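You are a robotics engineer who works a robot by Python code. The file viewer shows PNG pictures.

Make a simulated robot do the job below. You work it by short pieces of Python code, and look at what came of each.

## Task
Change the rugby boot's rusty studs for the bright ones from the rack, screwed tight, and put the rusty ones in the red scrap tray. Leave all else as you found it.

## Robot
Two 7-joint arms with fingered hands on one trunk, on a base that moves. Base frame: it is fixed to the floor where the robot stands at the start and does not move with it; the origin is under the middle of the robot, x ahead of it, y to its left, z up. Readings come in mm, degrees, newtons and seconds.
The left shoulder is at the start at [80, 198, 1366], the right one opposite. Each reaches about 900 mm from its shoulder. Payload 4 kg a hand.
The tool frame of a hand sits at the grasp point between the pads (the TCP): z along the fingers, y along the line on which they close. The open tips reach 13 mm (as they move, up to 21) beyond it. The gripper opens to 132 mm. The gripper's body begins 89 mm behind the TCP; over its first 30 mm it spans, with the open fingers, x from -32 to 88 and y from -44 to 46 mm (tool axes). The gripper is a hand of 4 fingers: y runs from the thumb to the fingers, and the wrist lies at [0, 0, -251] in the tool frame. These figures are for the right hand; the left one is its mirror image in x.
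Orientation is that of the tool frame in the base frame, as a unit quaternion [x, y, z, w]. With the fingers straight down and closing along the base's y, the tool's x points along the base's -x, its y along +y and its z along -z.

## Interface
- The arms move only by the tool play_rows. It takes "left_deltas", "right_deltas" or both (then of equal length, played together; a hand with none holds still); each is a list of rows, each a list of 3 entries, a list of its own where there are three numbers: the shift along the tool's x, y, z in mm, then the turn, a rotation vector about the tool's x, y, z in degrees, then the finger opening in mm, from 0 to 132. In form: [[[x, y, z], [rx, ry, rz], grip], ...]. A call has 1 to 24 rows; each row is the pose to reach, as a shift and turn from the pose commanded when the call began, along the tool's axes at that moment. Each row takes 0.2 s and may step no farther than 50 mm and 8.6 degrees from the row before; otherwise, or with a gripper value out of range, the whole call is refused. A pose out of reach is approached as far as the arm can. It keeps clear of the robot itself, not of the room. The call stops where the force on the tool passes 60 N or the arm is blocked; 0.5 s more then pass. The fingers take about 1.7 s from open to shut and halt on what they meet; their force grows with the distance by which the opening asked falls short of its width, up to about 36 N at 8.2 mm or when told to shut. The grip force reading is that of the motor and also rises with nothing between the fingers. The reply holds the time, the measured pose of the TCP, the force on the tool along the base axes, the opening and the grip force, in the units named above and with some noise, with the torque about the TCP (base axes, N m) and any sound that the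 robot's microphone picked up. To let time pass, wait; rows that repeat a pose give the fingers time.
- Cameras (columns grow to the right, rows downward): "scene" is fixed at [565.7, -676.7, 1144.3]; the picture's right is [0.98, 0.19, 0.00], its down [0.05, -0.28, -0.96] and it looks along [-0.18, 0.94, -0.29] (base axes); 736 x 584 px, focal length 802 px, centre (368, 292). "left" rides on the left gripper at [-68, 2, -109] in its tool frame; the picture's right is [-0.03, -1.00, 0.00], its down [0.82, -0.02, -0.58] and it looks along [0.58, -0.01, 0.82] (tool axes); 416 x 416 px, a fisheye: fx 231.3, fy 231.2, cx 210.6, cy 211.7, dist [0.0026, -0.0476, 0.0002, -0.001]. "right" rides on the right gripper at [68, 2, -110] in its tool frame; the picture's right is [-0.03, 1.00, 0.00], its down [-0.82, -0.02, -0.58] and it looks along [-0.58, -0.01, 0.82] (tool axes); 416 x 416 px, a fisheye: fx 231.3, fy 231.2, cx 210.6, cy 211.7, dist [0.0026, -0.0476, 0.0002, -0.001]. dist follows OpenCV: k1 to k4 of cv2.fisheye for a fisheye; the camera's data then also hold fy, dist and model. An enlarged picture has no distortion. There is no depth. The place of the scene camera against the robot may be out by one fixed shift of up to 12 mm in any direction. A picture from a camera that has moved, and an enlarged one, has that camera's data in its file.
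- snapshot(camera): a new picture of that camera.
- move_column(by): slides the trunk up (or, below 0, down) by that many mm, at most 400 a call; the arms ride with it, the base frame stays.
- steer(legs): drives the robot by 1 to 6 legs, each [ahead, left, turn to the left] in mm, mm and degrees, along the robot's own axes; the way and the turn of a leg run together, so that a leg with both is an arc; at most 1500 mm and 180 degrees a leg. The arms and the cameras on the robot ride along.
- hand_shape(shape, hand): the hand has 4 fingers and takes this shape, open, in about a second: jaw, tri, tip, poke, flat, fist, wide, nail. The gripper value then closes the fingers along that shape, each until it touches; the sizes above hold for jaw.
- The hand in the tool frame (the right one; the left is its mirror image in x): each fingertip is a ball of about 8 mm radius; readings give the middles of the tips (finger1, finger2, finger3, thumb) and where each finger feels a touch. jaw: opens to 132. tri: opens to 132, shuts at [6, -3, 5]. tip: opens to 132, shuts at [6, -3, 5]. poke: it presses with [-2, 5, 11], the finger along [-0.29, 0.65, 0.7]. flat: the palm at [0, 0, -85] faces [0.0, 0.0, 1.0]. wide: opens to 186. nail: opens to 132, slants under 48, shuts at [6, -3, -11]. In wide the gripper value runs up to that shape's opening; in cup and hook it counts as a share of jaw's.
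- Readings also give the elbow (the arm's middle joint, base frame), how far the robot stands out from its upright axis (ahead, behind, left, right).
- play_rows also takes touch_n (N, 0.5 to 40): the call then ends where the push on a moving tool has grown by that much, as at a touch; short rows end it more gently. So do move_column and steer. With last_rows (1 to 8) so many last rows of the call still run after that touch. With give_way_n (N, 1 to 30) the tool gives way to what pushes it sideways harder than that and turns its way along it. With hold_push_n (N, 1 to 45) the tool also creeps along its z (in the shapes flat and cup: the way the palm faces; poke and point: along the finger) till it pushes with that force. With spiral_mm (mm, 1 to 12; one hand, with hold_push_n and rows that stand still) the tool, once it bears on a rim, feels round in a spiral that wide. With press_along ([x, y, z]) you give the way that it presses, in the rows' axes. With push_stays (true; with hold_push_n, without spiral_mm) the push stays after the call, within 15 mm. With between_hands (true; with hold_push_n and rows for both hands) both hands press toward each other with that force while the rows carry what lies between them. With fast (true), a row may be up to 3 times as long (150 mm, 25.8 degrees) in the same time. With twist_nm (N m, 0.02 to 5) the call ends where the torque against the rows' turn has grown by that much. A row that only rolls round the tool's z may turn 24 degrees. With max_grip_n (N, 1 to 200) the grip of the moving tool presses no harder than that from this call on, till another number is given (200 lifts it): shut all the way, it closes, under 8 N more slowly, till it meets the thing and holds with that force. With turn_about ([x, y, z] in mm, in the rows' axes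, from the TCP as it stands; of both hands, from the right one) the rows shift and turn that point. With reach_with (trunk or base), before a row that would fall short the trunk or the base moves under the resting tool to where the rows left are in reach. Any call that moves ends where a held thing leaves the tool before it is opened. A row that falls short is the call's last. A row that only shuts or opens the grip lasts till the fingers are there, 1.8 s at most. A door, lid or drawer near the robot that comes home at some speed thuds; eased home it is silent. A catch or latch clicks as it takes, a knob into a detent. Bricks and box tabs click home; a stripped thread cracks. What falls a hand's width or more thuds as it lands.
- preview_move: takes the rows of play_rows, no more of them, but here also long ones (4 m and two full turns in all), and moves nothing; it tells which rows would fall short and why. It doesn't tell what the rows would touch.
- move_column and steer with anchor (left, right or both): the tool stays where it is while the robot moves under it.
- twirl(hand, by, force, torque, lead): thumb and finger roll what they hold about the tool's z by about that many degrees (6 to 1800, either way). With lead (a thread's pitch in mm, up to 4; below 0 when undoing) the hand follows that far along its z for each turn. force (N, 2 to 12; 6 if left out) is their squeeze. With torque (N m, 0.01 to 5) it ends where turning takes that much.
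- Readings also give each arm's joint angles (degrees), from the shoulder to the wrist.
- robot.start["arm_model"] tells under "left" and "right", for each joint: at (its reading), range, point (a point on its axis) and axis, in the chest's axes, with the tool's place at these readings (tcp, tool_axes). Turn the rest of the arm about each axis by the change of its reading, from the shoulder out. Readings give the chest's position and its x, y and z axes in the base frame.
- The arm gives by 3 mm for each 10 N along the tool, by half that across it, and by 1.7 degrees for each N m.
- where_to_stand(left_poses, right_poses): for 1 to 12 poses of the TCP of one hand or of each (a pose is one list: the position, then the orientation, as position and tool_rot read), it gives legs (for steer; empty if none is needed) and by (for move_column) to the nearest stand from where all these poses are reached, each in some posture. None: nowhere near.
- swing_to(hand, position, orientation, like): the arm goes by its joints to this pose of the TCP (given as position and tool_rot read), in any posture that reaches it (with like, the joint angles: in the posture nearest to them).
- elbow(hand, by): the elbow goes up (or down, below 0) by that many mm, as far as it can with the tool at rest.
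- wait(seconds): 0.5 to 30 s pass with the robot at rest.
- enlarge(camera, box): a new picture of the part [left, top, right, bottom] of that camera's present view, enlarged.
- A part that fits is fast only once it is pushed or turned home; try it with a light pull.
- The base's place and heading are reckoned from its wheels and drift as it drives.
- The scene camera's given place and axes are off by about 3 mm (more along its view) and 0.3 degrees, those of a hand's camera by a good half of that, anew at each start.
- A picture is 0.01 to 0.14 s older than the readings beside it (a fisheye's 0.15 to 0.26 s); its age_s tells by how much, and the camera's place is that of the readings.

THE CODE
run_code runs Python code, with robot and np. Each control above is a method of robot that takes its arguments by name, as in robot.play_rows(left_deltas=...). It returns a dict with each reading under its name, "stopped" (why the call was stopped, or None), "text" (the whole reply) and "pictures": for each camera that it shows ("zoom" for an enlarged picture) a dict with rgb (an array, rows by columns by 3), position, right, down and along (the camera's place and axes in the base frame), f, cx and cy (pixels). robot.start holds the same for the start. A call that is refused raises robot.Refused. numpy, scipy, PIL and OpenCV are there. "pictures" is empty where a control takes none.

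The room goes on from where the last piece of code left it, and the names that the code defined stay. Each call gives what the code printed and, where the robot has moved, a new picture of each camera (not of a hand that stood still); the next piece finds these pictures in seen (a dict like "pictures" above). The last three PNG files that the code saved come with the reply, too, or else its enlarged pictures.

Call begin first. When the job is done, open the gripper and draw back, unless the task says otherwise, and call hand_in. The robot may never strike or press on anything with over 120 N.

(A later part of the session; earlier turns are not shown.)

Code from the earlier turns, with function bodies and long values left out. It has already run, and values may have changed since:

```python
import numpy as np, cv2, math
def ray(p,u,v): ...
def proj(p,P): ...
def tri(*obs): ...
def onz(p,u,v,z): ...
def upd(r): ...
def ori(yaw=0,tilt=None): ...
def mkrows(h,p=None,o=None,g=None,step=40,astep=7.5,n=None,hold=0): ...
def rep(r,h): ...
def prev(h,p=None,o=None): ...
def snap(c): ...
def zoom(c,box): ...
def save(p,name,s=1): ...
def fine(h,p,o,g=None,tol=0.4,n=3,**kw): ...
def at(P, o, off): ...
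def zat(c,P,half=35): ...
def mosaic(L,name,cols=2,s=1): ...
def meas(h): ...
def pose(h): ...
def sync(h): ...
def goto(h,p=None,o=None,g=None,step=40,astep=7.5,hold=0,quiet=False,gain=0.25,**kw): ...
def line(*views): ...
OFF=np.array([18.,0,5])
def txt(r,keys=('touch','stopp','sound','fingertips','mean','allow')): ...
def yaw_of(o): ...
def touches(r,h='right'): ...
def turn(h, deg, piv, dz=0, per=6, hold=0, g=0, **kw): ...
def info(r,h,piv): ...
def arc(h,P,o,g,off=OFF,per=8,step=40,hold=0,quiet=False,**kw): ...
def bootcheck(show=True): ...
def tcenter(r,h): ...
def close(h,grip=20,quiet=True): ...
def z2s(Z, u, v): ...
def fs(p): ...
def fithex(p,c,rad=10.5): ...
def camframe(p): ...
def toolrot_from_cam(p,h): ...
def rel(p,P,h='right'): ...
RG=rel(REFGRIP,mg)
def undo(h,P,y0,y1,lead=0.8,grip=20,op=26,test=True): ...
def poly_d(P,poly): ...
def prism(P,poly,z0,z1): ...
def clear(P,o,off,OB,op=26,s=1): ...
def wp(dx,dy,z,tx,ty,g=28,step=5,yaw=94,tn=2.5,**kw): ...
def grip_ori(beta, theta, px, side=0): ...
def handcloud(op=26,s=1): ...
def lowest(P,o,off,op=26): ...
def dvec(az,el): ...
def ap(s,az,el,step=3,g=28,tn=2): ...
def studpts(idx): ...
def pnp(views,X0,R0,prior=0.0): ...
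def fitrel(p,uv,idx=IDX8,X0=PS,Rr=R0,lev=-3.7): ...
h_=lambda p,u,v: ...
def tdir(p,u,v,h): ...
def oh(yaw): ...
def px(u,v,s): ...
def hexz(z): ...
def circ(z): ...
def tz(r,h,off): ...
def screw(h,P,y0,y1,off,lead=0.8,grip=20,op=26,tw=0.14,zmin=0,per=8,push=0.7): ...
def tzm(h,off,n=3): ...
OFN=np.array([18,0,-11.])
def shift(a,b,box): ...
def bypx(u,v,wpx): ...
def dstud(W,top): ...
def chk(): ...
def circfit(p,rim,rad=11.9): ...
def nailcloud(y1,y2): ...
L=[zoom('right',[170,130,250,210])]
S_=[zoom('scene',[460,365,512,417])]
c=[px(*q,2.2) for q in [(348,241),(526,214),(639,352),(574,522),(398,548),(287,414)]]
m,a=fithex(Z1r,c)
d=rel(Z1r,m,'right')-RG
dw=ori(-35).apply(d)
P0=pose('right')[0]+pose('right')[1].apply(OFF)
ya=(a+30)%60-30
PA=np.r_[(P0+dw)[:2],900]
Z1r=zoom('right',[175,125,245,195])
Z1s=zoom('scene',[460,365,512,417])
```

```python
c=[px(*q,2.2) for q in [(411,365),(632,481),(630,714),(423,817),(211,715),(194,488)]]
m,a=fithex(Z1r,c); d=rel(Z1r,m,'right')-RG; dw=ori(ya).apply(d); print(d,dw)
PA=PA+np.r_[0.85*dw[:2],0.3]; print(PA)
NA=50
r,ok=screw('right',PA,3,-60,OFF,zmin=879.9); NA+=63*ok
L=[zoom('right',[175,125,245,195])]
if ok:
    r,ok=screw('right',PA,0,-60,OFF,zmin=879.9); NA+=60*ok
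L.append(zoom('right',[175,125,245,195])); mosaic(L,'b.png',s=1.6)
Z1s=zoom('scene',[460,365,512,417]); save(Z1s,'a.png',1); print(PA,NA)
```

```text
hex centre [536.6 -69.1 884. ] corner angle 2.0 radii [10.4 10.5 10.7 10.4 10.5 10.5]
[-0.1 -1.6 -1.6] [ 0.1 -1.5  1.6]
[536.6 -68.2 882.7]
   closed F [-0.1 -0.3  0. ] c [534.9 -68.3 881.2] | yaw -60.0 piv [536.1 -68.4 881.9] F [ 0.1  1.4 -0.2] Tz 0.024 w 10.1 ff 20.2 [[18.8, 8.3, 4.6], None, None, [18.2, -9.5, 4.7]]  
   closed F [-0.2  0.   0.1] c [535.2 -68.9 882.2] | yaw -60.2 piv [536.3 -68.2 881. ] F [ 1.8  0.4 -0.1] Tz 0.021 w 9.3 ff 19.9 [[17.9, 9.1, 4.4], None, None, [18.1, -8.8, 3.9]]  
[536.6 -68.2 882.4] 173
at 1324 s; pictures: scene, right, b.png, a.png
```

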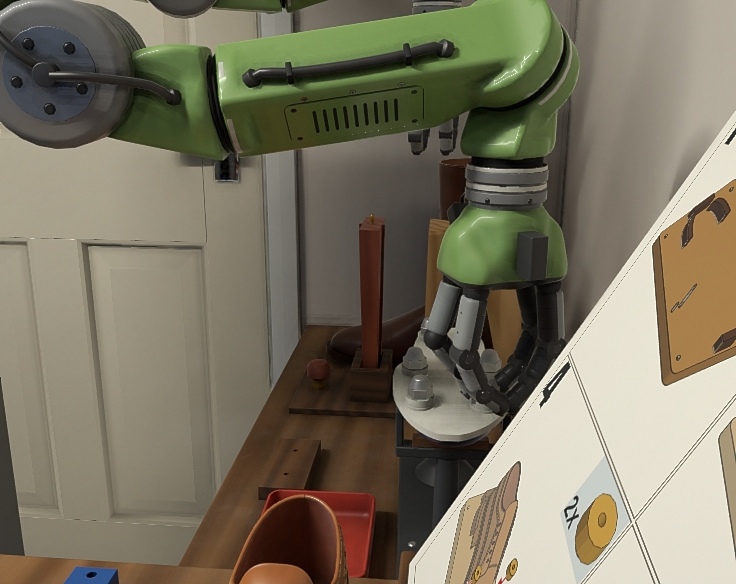

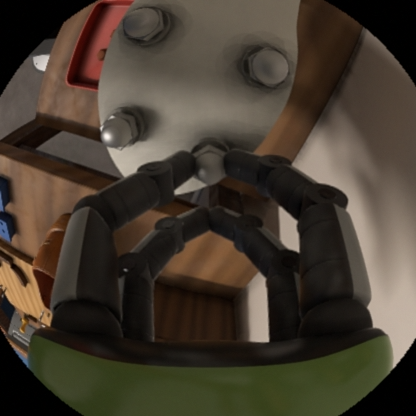

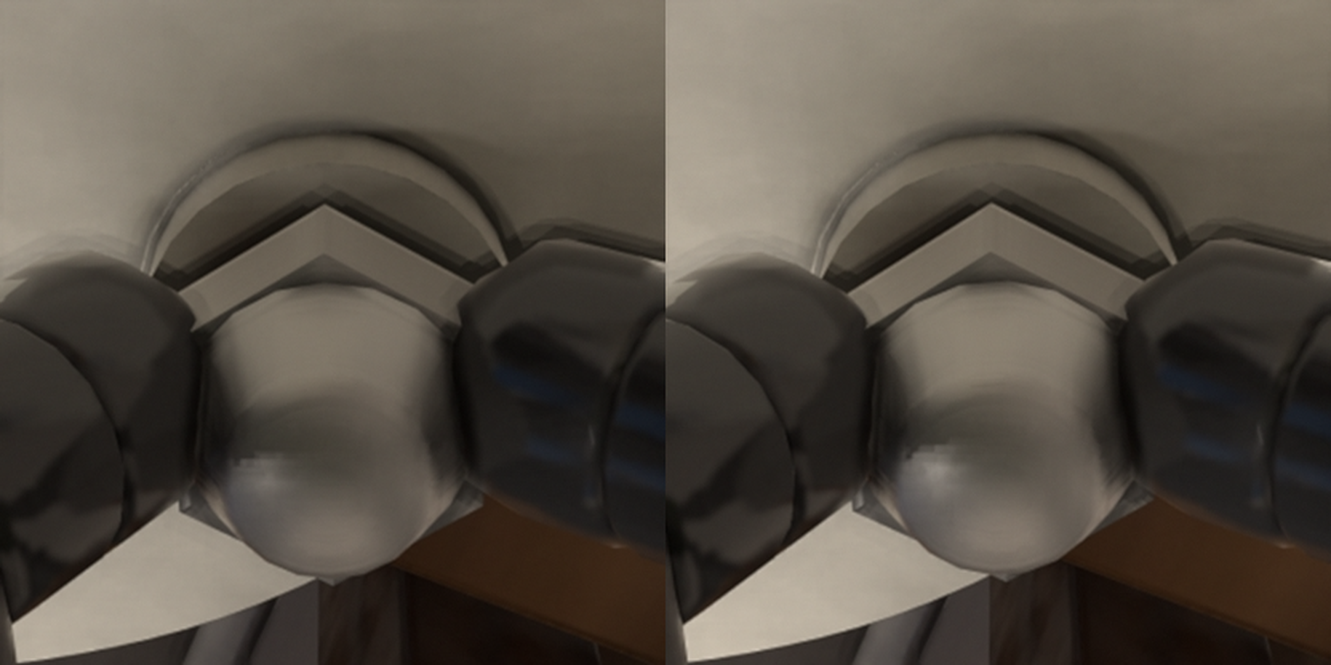

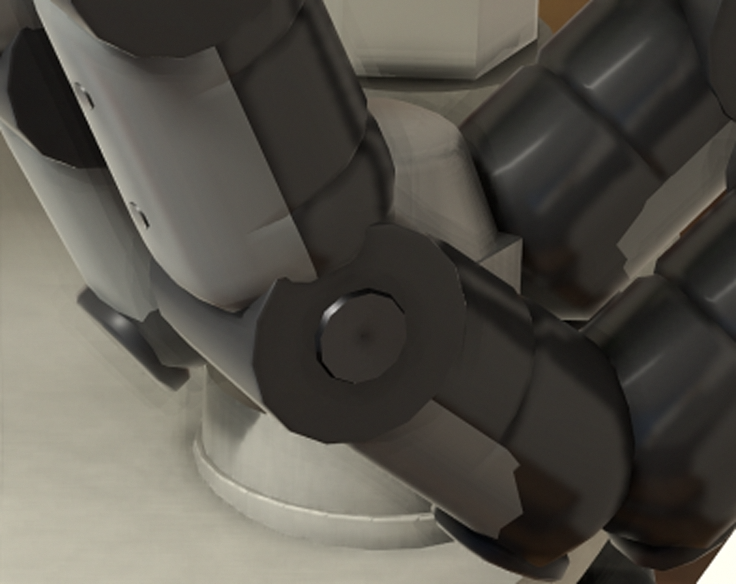

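```python
for i in range(9):
    r,ok=screw('right',PA,0,-60,OFF,zmin=880.4,tw=0.13)
    if not ok or tz(r,'right',OFF)>0.1: break
    NA+=60
save(zoom('right',[175,125,245,195]),'b.png',1.6); print(PA,NA)
```

```text
closed F [ 0.  -0.1  0.1] c [534.6 -69.3 881.6] | yaw -60.3 piv [536.7 -67.2 880.9] F [ 2.9  0.3 -0.5] Tz 0.018 w 10.3 ff 20.4 [[18.0, 8.0, 4.3], None, None, [18.1, -10.0, 3.2]]  
   closed F [ 0.1 -0.2  0.3] c [537.4 -70.3 882. ] | yaw -60.3 piv [537.  -68.  881.1] F [ 3.6 -0.   0.5] Tz 0.016 w 10.4 ff 19.8 [[18.0, 8.4, 4.9], None, None, [18.8, -9.7, 3.9]]  
   closed F [ 0.1 -0.1 -0. ] c [535.6 -69.5 881.6] | yaw -59.9 piv [538.7 -68.1 880.9] F [ 0.8 -2.  -0.4] Tz 0.015 w 8.3 ff 19.7 [[17.8, 8.5, 4.6], None, None, [19.3, -8.9, 5.4]]  
   closed F [ 0.2 -0.3  0.2] c [536.5 -67.4 881.3] | yaw -60.1 piv [537.6 -67.5 880.4] F [-0.3 -0.1  0.1] Tz -0.005 w 8.2 ff 20.5 [[17.2, 9.2, 5.5], None, None, [19.3, -9.6, 5.3]]  
   closed F [-0.1 -0.3  0. ] c [537.3 -68.1 882.4] | yaw -60.0 piv [537.7 -68.  882.2] F [ 0.5  1.1 -0.3] Tz -0.003 w 8.6 ff 19.9 [[17.7, 8.4, 4.0], None, None, [19.0, -9.6, 4.5]]  
   closed F [-0.2 -0.4  0.1] c [534.8 -68.6 881.2] | yaw -59.8 piv [536.3 -67.1 880.7] F [ 0.3  1.6 -0.1] Tz -0.021 w 9.3 ff 19.7 [[17.5, 9.7, 4.7], None, None, [19.3, -9.2, 5.4]]  
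   closed F [ 0.  -0.5 -0.1] c [536.4 -69.3 881.2] | yaw -60.3 piv [538.1 -68.2 881.4] F [ 1.1  0.2 -0.1] Tz 0.059 w 8.6 ff 20.0 [[17.6, 9.1, 4.8], None, None, [17.3, -9.7, 5.2]]  
   closed F [ 0.  -0.2  0.1] c [534.8 -69.1 880.2] | yaw -60.1 piv [538.7 -67.3 879.4] F [-1.1  2.3 -0.4] Tz 0.034 w 9.7 ff 20.0 [[17.4, 9.0, 3.9], None, None, [19.7, -9.1, 4.8]]  
   closed F [0.  0.  0.2] c [536.5 -69.4 880.6] | yaw -60.2 piv [537.9 -67.9 881.1] F [ 0.9  0.8 -0.3] Tz 0.031 w 10.3 ff 20.3 [[18.4, 8.4, 4.4], None, None, [18.9, -9.6, 3.8]]  
[537.1 -68.1 881.2] 713
at 1392 s; pictures: scene, b.png
```

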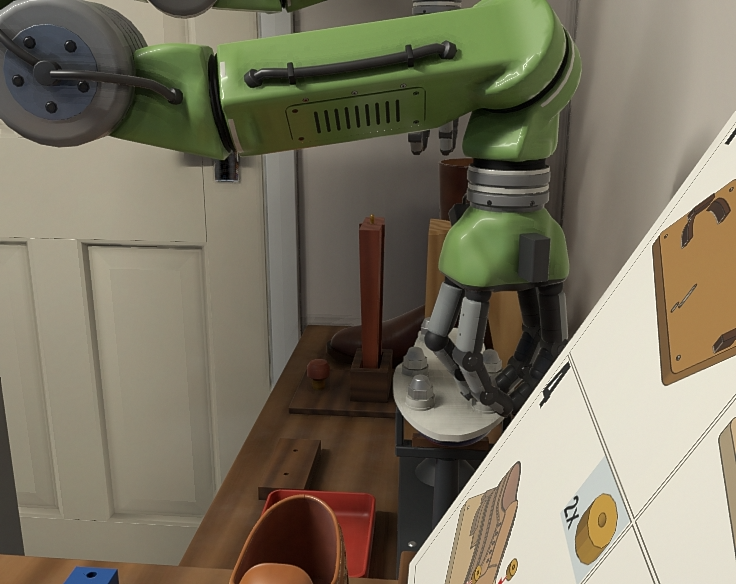

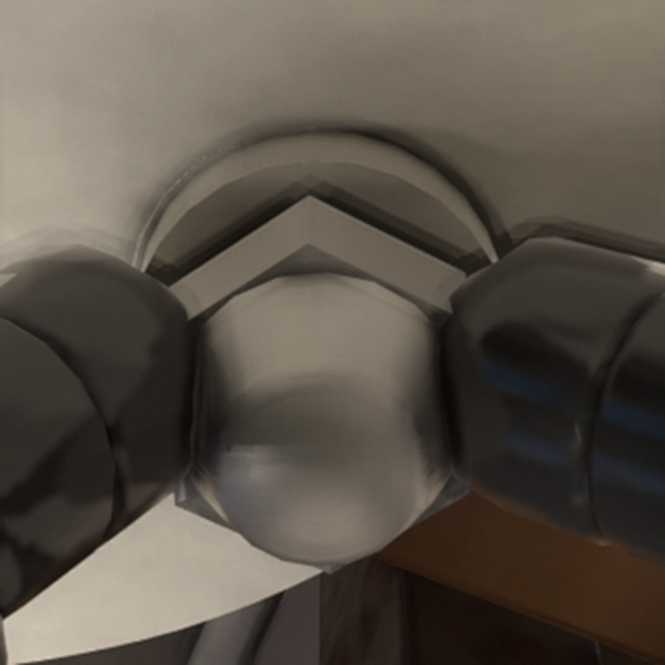

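```python
for i in range(9):
    r,ok=screw('right',PA,0,-60,OFF,zmin=880.2,tw=0.13)
    if not ok or tz(r,'right',OFF)>0.1: break
    NA+=60
r=arc('right',None,None,26,hold=3,quiet=True)
r=arc('right',PA,ori(0),26,hold=2,touch_n=5)
Z1r=zoom('right',[175,125,245,195]); save(Z1r,'b.png',2.2)
Z1s=zoom('scene',[460,365,512,417]); save(Z1s,'a.png',1); print(PA,NA)
```

```text
closed F [ 0.2 -0.2 -0. ] c [536.9 -69.7 881. ] | yaw -60.5 piv [537.7 -69.  881.8] F [ 2.3 -0.5  0.7] Tz 0.041 w 9.5 ff 20.4 [[17.8, 8.0, 5.1], None, None, [18.9, -10.5, 4.3]]  
   closed F [-0.2 -0.1 -0.1] c [537.4 -69.2 881.8] | yaw -60.3 piv [537.9 -68.  880.3] F [ 2.3 -1.2  0.2] Tz 0.006 w 10.2 ff 20.1 [[17.7, 7.4, 4.8], None, None, [19.0, -9.8, 3.6]]  
   closed F [ 0.  -0.2 -0.1] c [537.  -68.  880.8] | yaw -60.3 piv [537.6 -68.7 880.9] F [ 1.1 -1.1  0.8] Tz 0.037 w 9.6 ff 20.0 [[18.0, 8.8, 5.3], None, None, [19.3, -9.0, 4.5]]  
   closed F [0.1 0.  0.2] c [535.7 -69.1 881. ] | yaw -60.3 piv [538.1 -68.4 880.2] F [1.4 1.2 0.7] Tz 0.023 w 10.4 ff 19.6 [[18.3, 7.5, 4.6], None, None, [18.7, -10.1, 4.9]]  
   closed F [ 0.1 -0.   0.1] c [538.4 -68.8 881.3] | yaw -59.8 piv [537.9 -69.5 879. ] F [ 0.2 -1.2 -0.2] Tz -0.028 w 9.8 ff 20.2 [[18.1, 9.1, 3.7], None, None, [19.7, -9.4, 4.0]]  
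   closed F [-0.1 -0.1  0.1] c [536.8 -68.2 879.3] | yaw -59.9 piv [537.1 -68.6 878.9] F [0.6 1.  0.2] Tz 0.038 w 9.8 ff 20.4 [[18.3, 8.5, 4.0], None, None, [19.3, -8.9, 3.5]]  
   closed F [ 0.  -0.1  0.3] c [537.2 -68.2 880. ] | yaw -60.1 piv [537.6 -67.8 878.8] F [ 1.5 -0.9  0.9] Tz 0.045 w 8.4 ff 19.5 [[18.1, 8.8, 5.3], None, None, [17.7, -9.5, 4.8]]  
   closed F [0.2 0.1 0.1] c [537.3 -68.7 881.6] | yaw -60.2 piv [539.7 -67.1 881.3] F [ 0.7 -1.   3.6] Tz 0.022 w 11.0 ff 15.8 [[17.6, 7.9, 6.1], None, None, [20.2, -9.8, 5.9]]  
   closed F [-0.1 -0.4  0.2] c [536.2 -68.5 879. ] | yaw -60.2 piv [537.  -68.4 879.6] F [ 0.4  0.9 -0.1] Tz 0.024 w 8.9 ff 20.1 [[18.6, 9.9, 5.7], None, None, [18.9, -9.7, 5.0]]  
yaw 0.1 piv [539.2 -67.9 879.6] F [-0.5  0.3 -0.4] Tz -0.014 w 27.1 ff 0.1 None  
[537.6 -68.2 880.2] 1253
at 1465 s; pictures: scene, right, b.png, a.png
```

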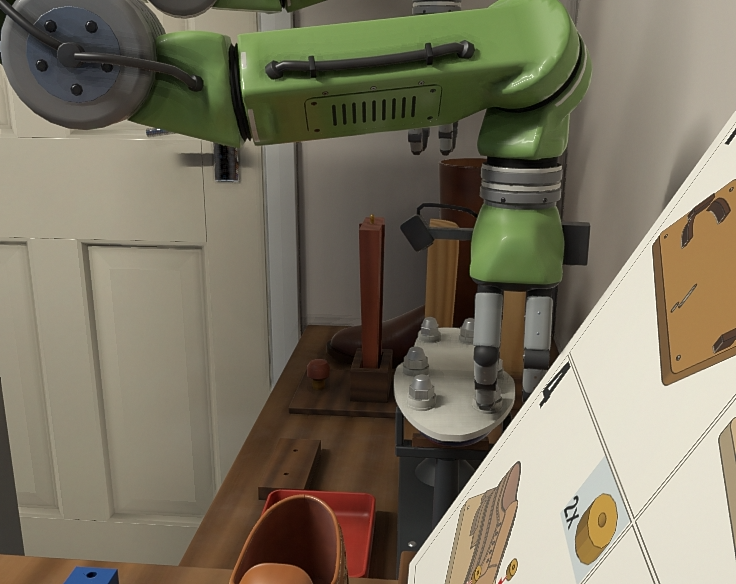

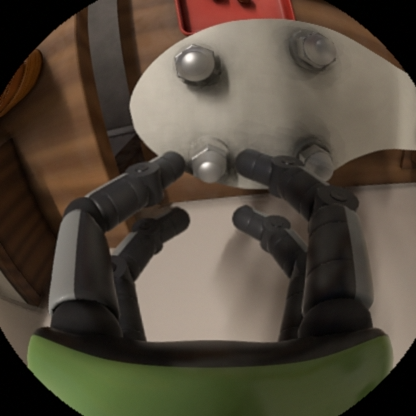

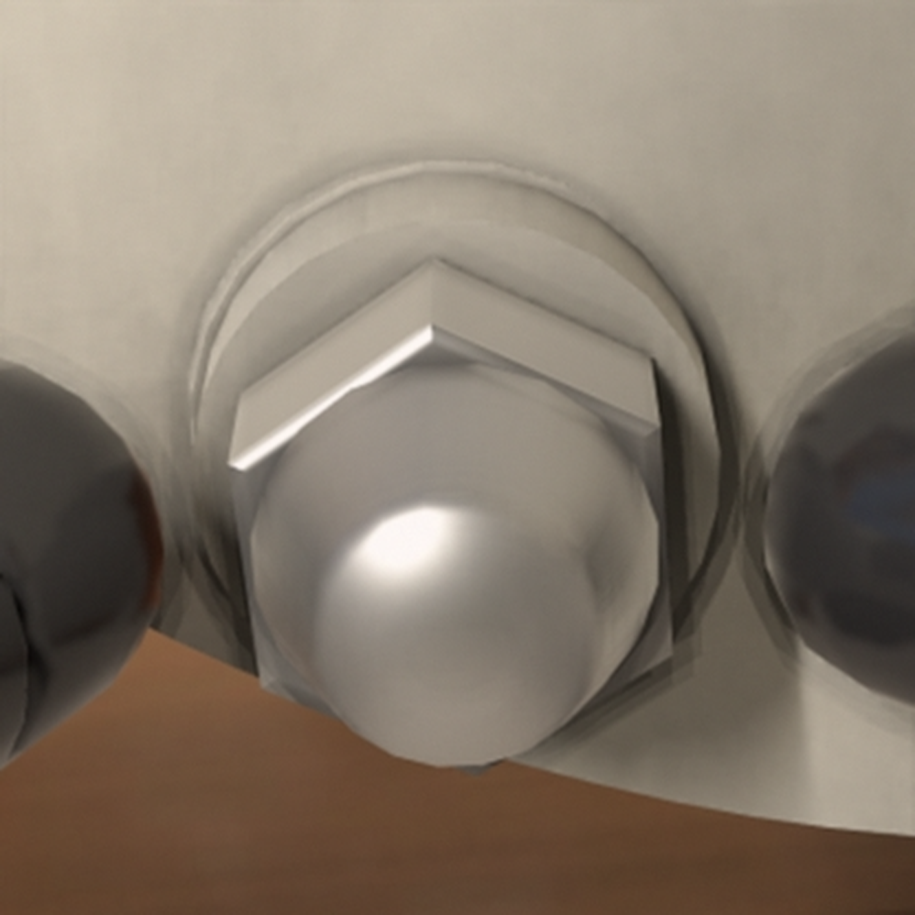

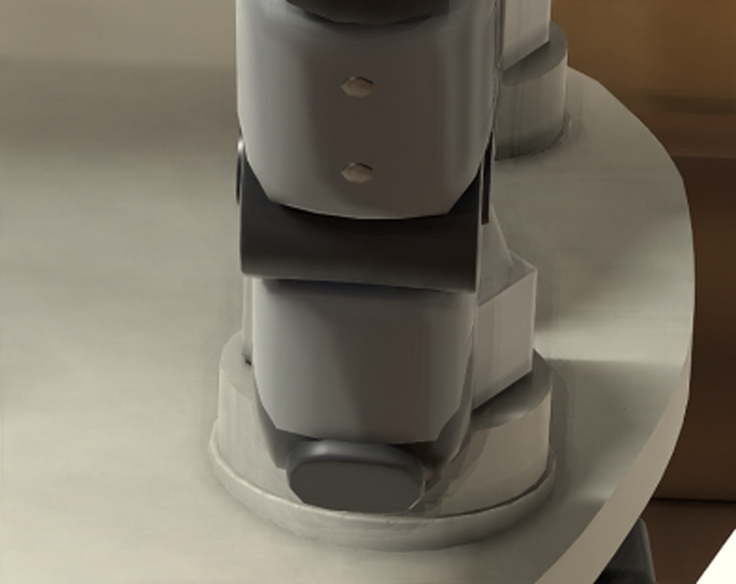

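```python
c=[px(*q,2.2) for q in [(433,326),(661,426),(673,657),(477,775),(260,686),(229,465)]]
m,a=fithex(Z1r,c); d=rel(Z1r,m,'right')-RG; dw=ori(0).apply(d); print(d,dw)
PA=PA+np.r_[0.7*dw[:2],0.2]; print(PA)
def fine(h,P,y0,y1,off,grip=30,lim=0.30):
    arc(h,None,None,26,off=off,hold=3,quiet=True)
    r=arc(h,P,ori(y0),26,off=off,touch_n=6,hold=1,quiet=True)
    if r['stopped']: print(info(r,h,off)); return None
    r=close(h,grip); print(info(r,h,off))
    y=y0; Q=P+[0,0,-0.3]; t=0; L=[]
    while y>y1:
        y=max(y1,y-(9 if t<0.07 else 3))
        r=arc(h,Q,ori(y),0,off=off,per=3,hold=2,quiet=True)
        t,F=tzm(h,off,n=2 if t<0.07 else 3); print('yaw',y,'T %.3f'%t,F,r[h+'_finger_force'],r.get(h+'_touch'))
        Q[:2]+=np.clip(0.12*F[:2],-0.3,0.3)
        if t>lim or np.linalg.norm(F)>5: break
    return y,t
res=fine('right',PA,a,-60,OFF); print(res)
save(zoom('right',[175,125,245,195]),'b.png',1.6)
```

```text
hex centre [539.  -67.9 881.8] corner angle 3.7 radii [10.4 10.6 10.6 10.4 10.5 10.5]
[0.7 0.1 0.9] [-0.7  0.1 -0.9]
[537.2 -68.2 880.4]
yaw 3.4 piv [535.6 -69.2 879.7] F [-0.  -0.2 -0. ] Tz 0.026 w 9.7 ff 30.2 [[17.9, 9.5, 5.7], None, None, [18.4, -9.4, 4.1]]  
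yaw -5.338233753467491 T 0.021 [-1.2  1.  -0. ] 30.0 [[18.5, 10.3, 5.1], None, None, [18.6, -8.9, 3.1]]
yaw -14.338233753467492 T 0.003 [-1.5  1.7 -0.1] 29.6 [[18.1, 9.9, 4.1], None, None, [18.0, -8.5, 4.7]]
yaw -23.33823375346749 T 0.006 [-0.2  2.5 -0.1] 30.3 [[17.1, 10.0, 3.3], None, None, [17.6, -8.0, 3.4]]
yaw -32.33823375346749 T 0.022 [1.3 0.6 1. ] 30.1 [[17.8, 9.0, 4.6], None, None, [18.4, -9.4, 5.1]]
yaw -41.33823375346749 T -0.004 [2.2 0.3 2.2] 29.8 [[18.2, 9.0, 4.9], None, None, [19.5, -8.1, 5.7]]
yaw -50.33823375346749 T -0.008 [1.6 0.5 7. ] 30.4 [[18.8, 8.7, 6.1], None, None, [18.7, -8.6, 6.1]]
(np.float64(-50.33823375346749), np.float64(-0.00767030215309256))
at 1482 s; pictures: scene, right, b.png
```

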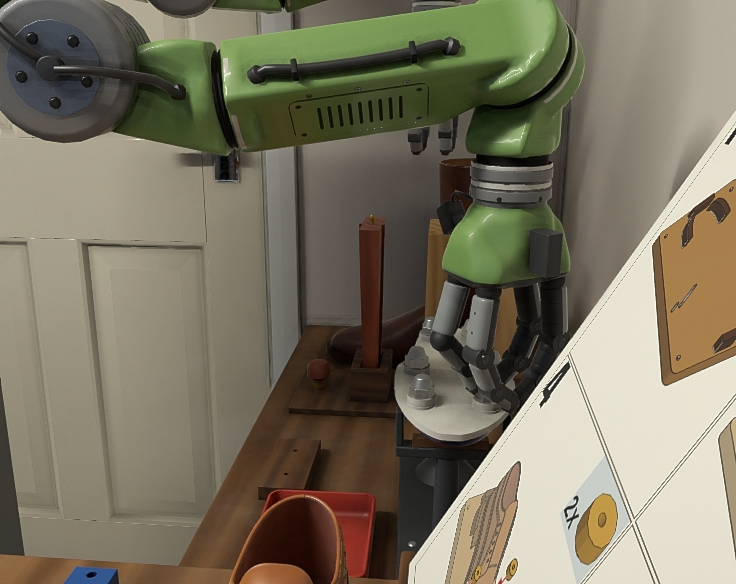

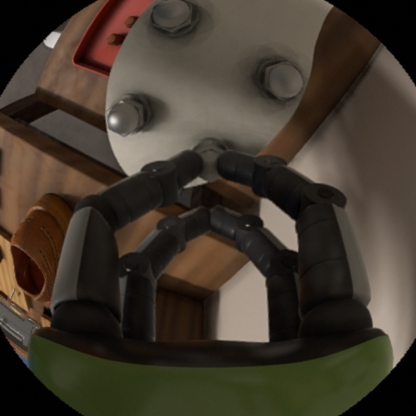

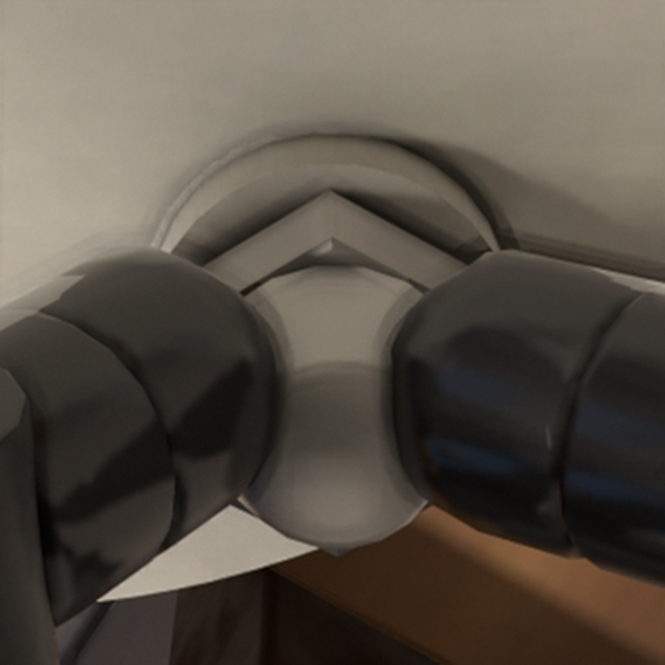

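```python
r=arc('right',None,None,26,hold=3)
PA=np.array([537.2,-67.9,879.2])
r=arc('right',PA,ori(10),26,hold=2,touch_n=5)
Z1r=zoom('right',[175,125,245,195]); save(Z1r,'b.png',2.2)
Z1s=zoom('scene',[460,365,512,417]); save(Z1s,'a.png',1)
```

```text
yaw -50.6 piv [537.6 -67.4 883.5] F [-0.   0.2  0.3] Tz 0.042 w 25.3 ff 0.0 None  
yaw 10.0 piv [537.3 -68.5 878.8] F [ 0.2  0.4 -0.4] Tz 0.016 w 25.3 ff 0.0 None
at 1486 s; pictures: scene, right, b.png, a.png
```

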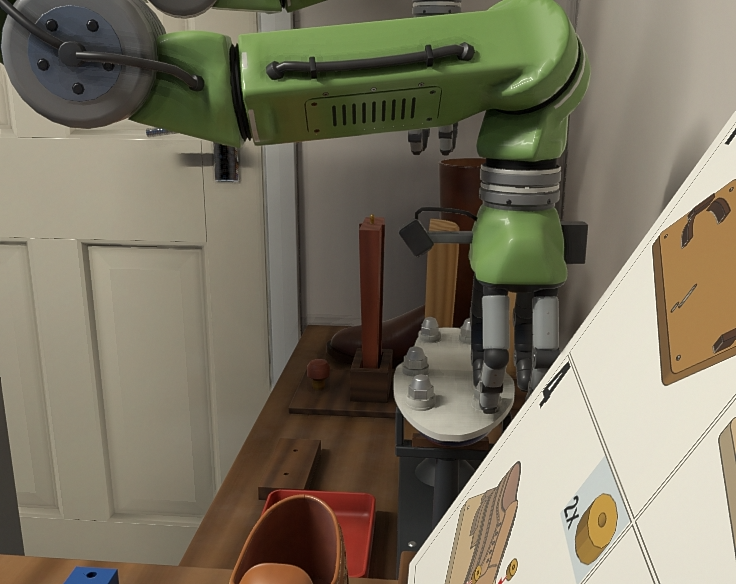

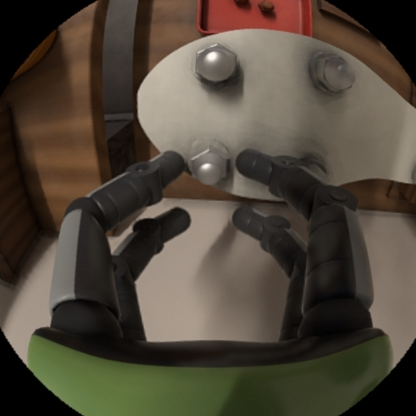

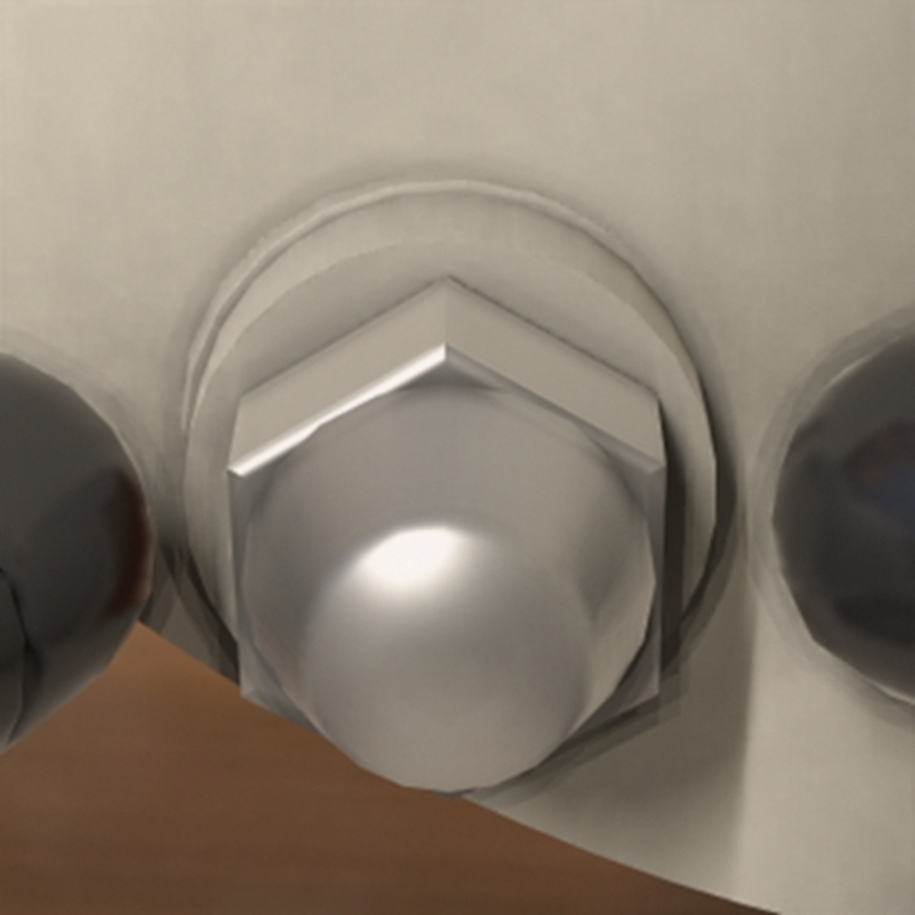

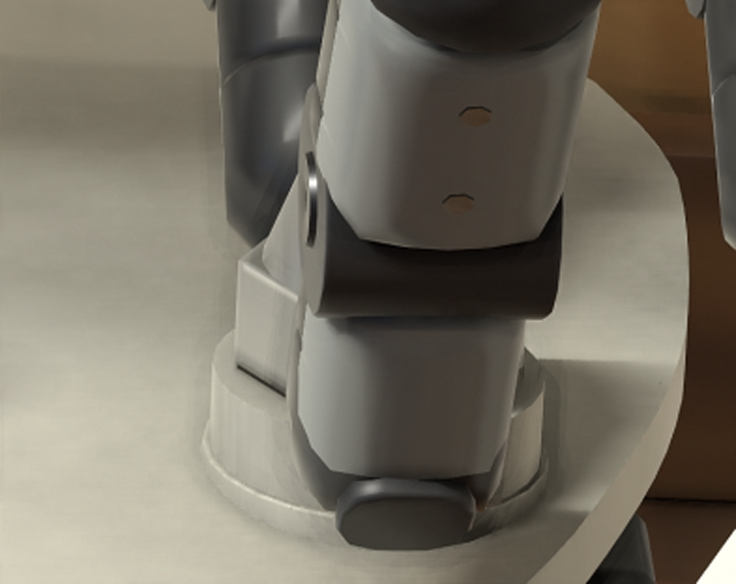

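```python
c=[px(*q,2.2) for q in [(446,345),(665,468),(658,693),(452,800),(241,697),(227,469)]]
m,a=fithex(Z1r,c); d=rel(Z1r,m,'right')-RG; dw=ori(10).apply(d); print(d,dw)
PA=PA+np.r_[0.5*dw[:2],0]
def fine(h,P,y0,y1,off,grip=27,lim=0.30):
    arc(h,None,None,26,off=off,hold=3,quiet=True)
    r=arc(h,P,ori(y0),26,off=off,touch_n=6,hold=1,quiet=True)
    if r['stopped']: print(info(r,h,off)); return None
    r=close(h,grip); print(info(r,h,off))
    y=y0; Q=P+[0,0,-0.3]; t=0
    while y>y1:
        y=max(y1,y-(9 if t<0.06 else 3))
        r=arc(h,Q,ori(y),0,off=off,per=3,hold=2,quiet=True)
        t,F=tzm(h,off,n=2 if t<0.06 else 3); print('yaw %.0f'%y,'T %.3f'%t,F,r[h+'_finger_force'],r.get(h+'_touch'))
        Q[:2]+=np.clip(0.12*F[:2],-0.3,0.3)
        if t>lim or np.linalg.norm(F)>5 or F[2]>3: break
    return y,t,Q
res=fine('right',PA,round(a),-51,OFF); print(res)
save(zoom('right',[175,125,245,195]),'b.png',1.6)
```

```text
hex centre [539.2 -69.6 880.5] corner angle 9.0 radii [10.5 10.5 10.5 10.4 10.6 10.6]
[ 0.3 -0.2 -0.7] [-0.3 -0.3  0.7]
yaw 8.9 piv [536.7 -68.4 876.6] F [-0.1 -0.2  0.1] Tz 0.016 w 9.2 ff 26.7 [[18.7, 9.0, 5.3], None, None, [18.4, -10.1, 5.5]]  
yaw 0 T 0.049 [-1.1 -1.1 -0.1] 27.5 [[18.3, 11.1, 9.0], None, None, [18.2, -8.9, 5.3]]
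yaw -9 T 0.040 [ 0.8 -1.  -0. ] 27.0 [[17.5, 9.8, 6.6], None, None, [17.9, -9.1, 5.4]]
yaw -18 T 0.052 [-1.  -0.4 -0. ] 26.9 [[18.3, 10.3, 5.0], None, None, [18.2, -9.5, 3.1]]
yaw -27 T 0.080 [-1.1  1.5  0.3] 27.5 [[16.9, 9.5, 6.6], None, None, [18.0, -8.3, 3.7]]
yaw -30 T 0.084 [-1.1  1.1 -0. ] 26.8 [[17.4, 9.9, 8.1], None, None, [17.9, -8.5, 4.1]]
yaw -33 T 0.075 [ 0.2 -0.   1.5] 26.9 [[19.0, 10.8, 7.6], None, None, [19.0, -8.9, 3.7]]
yaw -36 T 0.064 [ 0.3 -0.   1.6] 27.3 [[18.8, 9.8, 8.0], None, None, [19.2, -8.7, 4.7]]
yaw -39 T 0.050 [ 0.7 -1.7  1.8] 26.9 [[17.9, 9.7, 7.7], None, None, [18.7, -9.0, 4.8]]
yaw -48 T 0.043 [-0.6  2.6  0.2] 27.0 [[18.0, 10.7, 8.0], None, None, [18.1, -8.4, 4.2]]
yaw -51 T 0.036 [-0.6  1.3 -0.1] 27.0 [[17.6, 10.9, 7.7], None, None, [17.9, -8.7, 4.9]]
(-51, np.float64(0.03623501259609521), array([536.6, -67.8, 878.9]))
at 1513 s; pictures: scene, right, b.png
```

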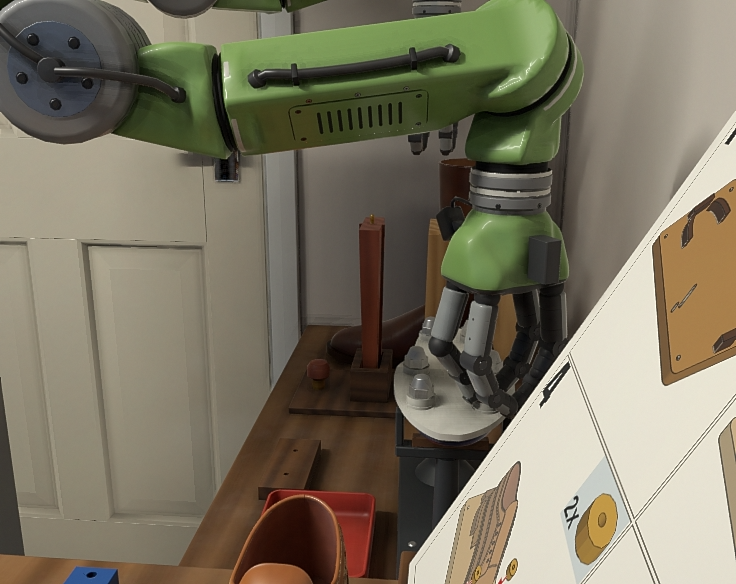

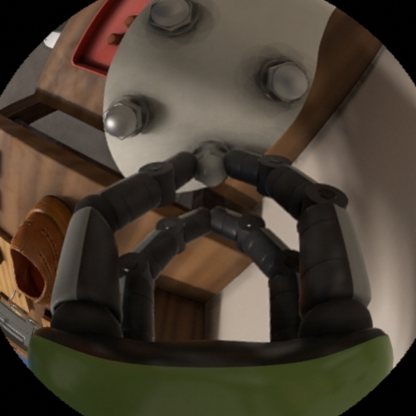

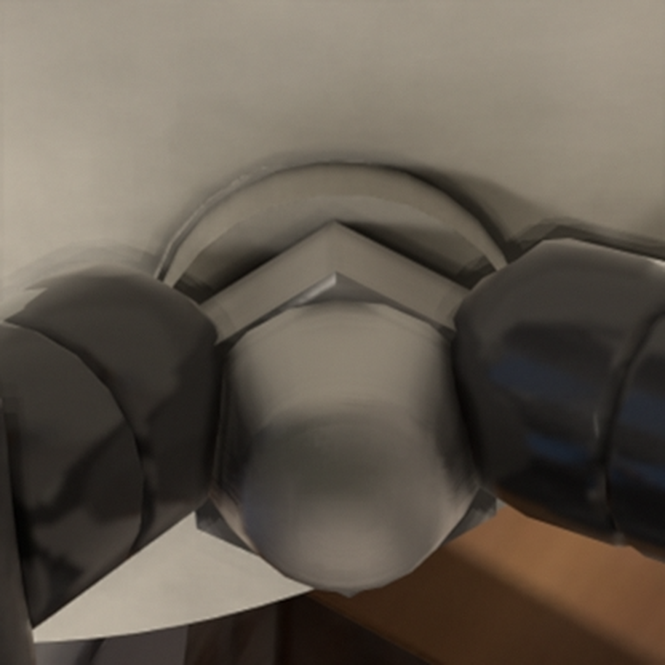

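```python
PA[2]=879.7
res=fine('right',PA,10,-51,OFF); print(res)
save(zoom('right',[175,125,245,195]),'b.png',1.6)
```

```text
yaw 10.1 piv [537.2 -68.8 878.6] F [-0.3  0.2  0.1] Tz 0.014 w 10.4 ff 27.3 [[17.7, 9.0, 5.4], None, None, [18.8, -10.1, 4.3]]  
yaw 1 T 0.060 [-0.7  1.1  0.1] 27.2 [[17.9, 9.5, 7.5], None, None, [18.6, -9.9, 3.6]]
yaw -2 T 0.038 [-0.7  2.  -1.1] 26.2 [[18.3, 8.8, 6.1], None, None, [18.5, -10.1, 4.3]]
yaw -11 T 0.042 [-0.8  3.1  0.1] 27.1 [[18.7, 9.0, 4.9], None, None, [17.8, -9.9, 4.5]]
yaw -20 T 0.002 [ 0.2 -0.6 -0. ] 26.7 [[17.5, 7.9, 4.0], None, None, [19.2, -9.3, 3.5]]
yaw -29 T 0.022 [-0.6  0.8 -0.1] 26.9 [[17.3, 8.7, 4.8], None, None, [18.8, -9.8, 4.5]]
yaw -38 T 0.038 [1.2 1.  0. ] 27.0 [[17.9, 9.3, 6.2], None, None, [19.1, -9.8, 4.1]]
yaw -47 T 0.091 [ 2.6 -0.7  0.1] 27.1 [[18.3, 8.5, 6.1], None, None, [18.2, -9.7, 4.2]]
yaw -50 T 0.096 [ 1.4  0.9 -0.2] 26.6 [[17.7, 8.2, 5.8], None, None, [18.6, -10.3, 4.1]]
yaw -51 T 0.095 [2.5 0.  0.1] 27.5 [[17.6, 9.0, 4.4], None, None, [19.0, -9.9, 4.3]]
(-51, np.float64(0.09529114189662417), array([537.7, -67.2, 879.4]))
at 1545 s; pictures: scene, b.png
```

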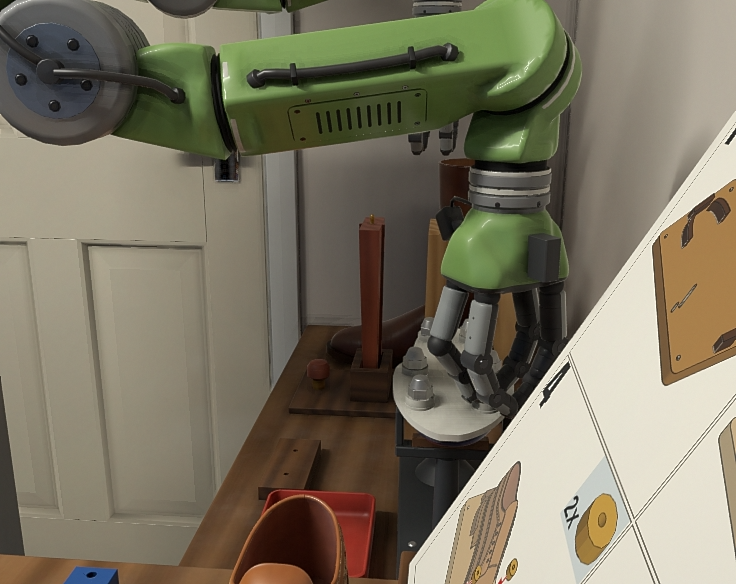

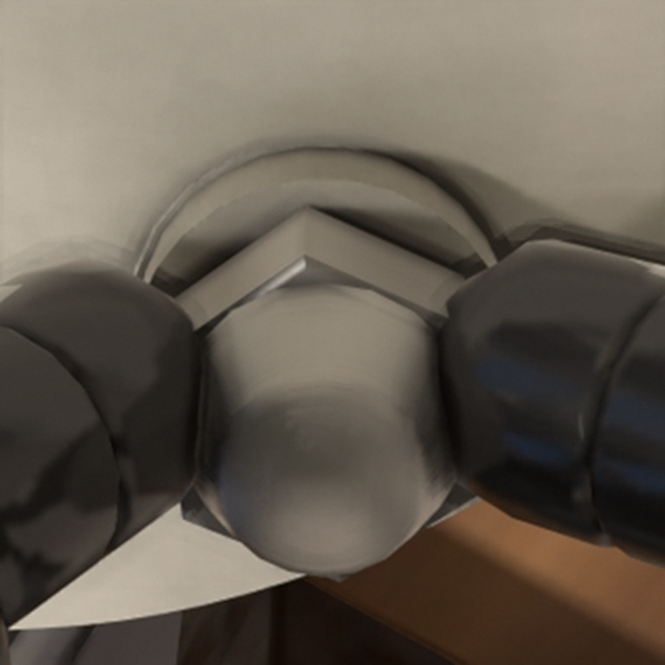

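```python
r=arc('right',None,None,26,hold=3,quiet=True)
PA=np.array([536.8,-68.0,879.8])
r=arc('right',PA,ori(13),26,hold=2,touch_n=5)
Z1r=zoom('right',[175,125,245,195]); save(Z1r,'b.png',2.2)
```

```text
yaw 13.0 piv [534.8 -68.2 879.5] F [-0.1  0.3  0.4] Tz 0.016 w 27.0 ff 0.0 None
at 1549 s; pictures: scene, right, b.png
```

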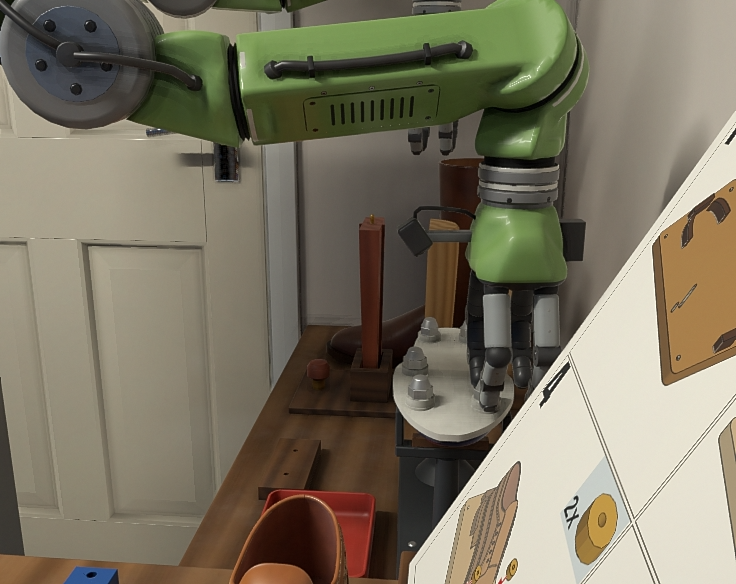

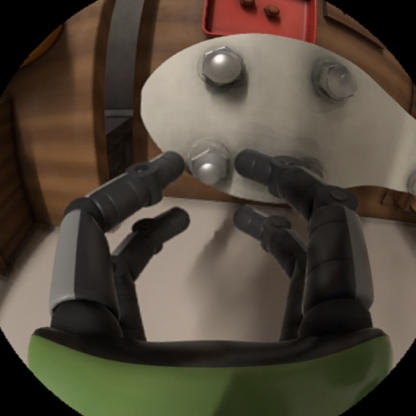

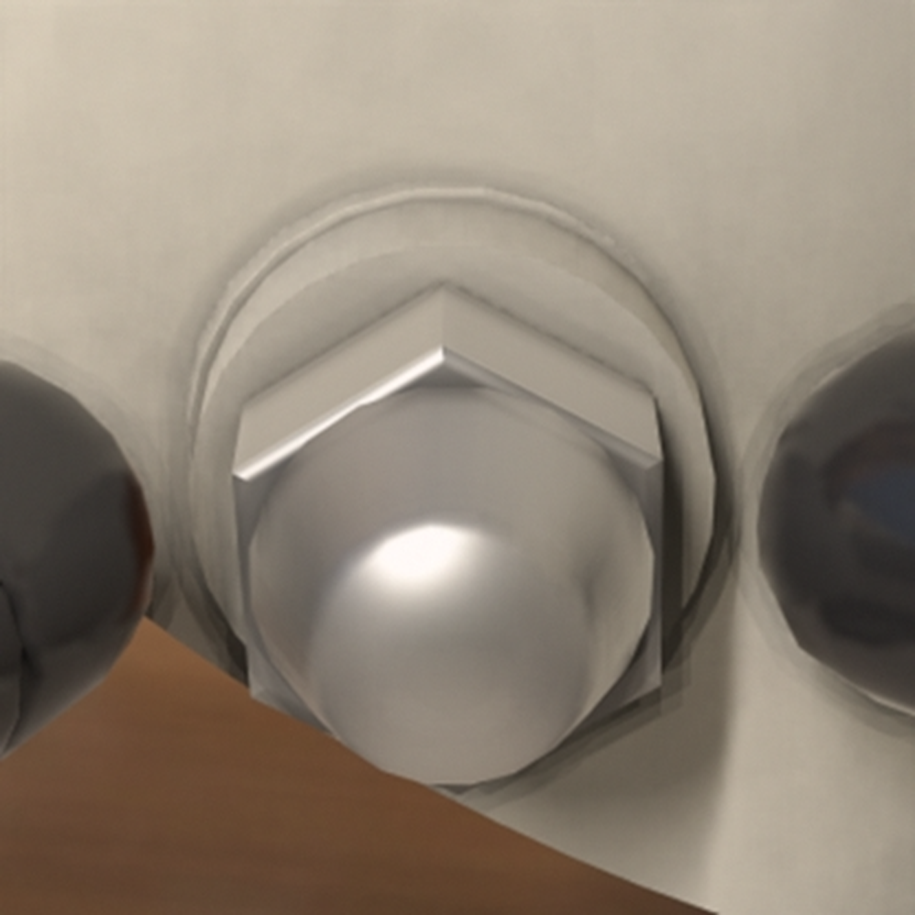

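```python
c=[px(*q,2.2) for q in [(443,348),(663,463),(661,686),(459,796),(250,697),(233,474)]]
m,a=fithex(Z1r,c); d=rel(Z1r,m,'right')-RG; dw=ori(13).apply(d); print(d,dw)
PA=PA+np.r_[0.8*dw[:2],-0.2]
r=arc('right',PA,ori(14),26,hold=2,quiet=True)
r=close('right',30); print(info(r,'right',OFF))
Q=PA+[0,0,-0.2]; L=[]
for y in range(11,-32,-3):
    r=arc('right',Q,ori(y),0,per=1.5,hold=2,quiet=True)
    t,F=tzm('right',OFF); print('yaw %.0f'%y,'T %.3f'%t,F,r['right_finger_force'],r.get('right_touch'))
    Q[:2]+=np.clip(0.12*F[:2],-0.3,0.3)
    L.append(zoom('right',[178,130,242,194]))
    if t>0.31 or np.linalg.norm(F)>4.5 or F[2]>3: break
mosaic(L[-6:],'b.png',cols=3,s=1.1)
```

```text
hex centre [536.6 -68.5 879.5] corner angle 13.2 radii [10.5 10.5 10.5 10.5 10.5 10.5]
[-0.4 -0.1  1.2] [ 0.5  0.  -1.2]
yaw 13.8 piv [537.5 -69.1 879.5] F [-0.2 -0.1  0. ] Tz -0.012 w 9.0 ff 26.9 [[17.7, 8.3, 5.0], None, None, [17.6, -9.9, 5.0]]  
yaw 11 T 0.056 [-0.6  0.   0. ] 30.4 [[17.9, 8.9, 5.5], None, None, [18.4, -9.7, 4.5]]
yaw 8 T 0.111 [1.5 0.3 0. ] 29.7 [[17.8, 9.2, 6.2], None, None, [17.7, -10.0, 4.8]]
yaw 5 T 0.138 [-0.2  0.6 -0.1] 30.2 [[18.4, 9.6, 6.2], None, None, [18.7, -10.2, 4.4]]
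yaw 2 T 0.164 [-0.1  1.1  0.1] 30.0 [[17.9, 8.8, 6.7], None, None, [17.8, -9.9, 3.8]]
yaw -1 T 0.170 [ 0.1 -0.7  0.1] 29.7 [[18.3, 9.0, 6.5], None, None, [18.4, -10.0, 4.1]]
yaw -4 T 0.172 [-0.7  0.7  0.1] 29.8 [[17.5, 9.5, 5.1], None, None, [18.7, -10.4, 3.7]]
yaw -7 T 0.168 [ 0.3 -1.4  0.1] 30.2 [[18.1, 9.1, 5.5], None, None, [18.1, -10.7, 3.8]]
yaw -10 T 0.197 [-0.2  0.  -0.1] 29.7 [[18.4, 9.6, 4.4], None, None, [17.8, -10.1, 4.3]]
yaw -13 T 0.202 [1.4 1.3 0.1] 30.2 [[17.5, 9.6, 3.8], None, None, [19.1, -9.5, 4.7]]
yaw -16 T 0.233 [1.2 0.6 0.1] 30.0 [[18.0, 10.0, 3.6], None, None, [18.0, -9.8, 4.6]]
yaw -19 T 0.311 [ 2.1 -1.  -0.1] 30.4 [[17.5, 9.2, 4.1], None, None, [17.8, -10.2, 3.5]]
at 1583 s; pictures: scene, right, b.png
```

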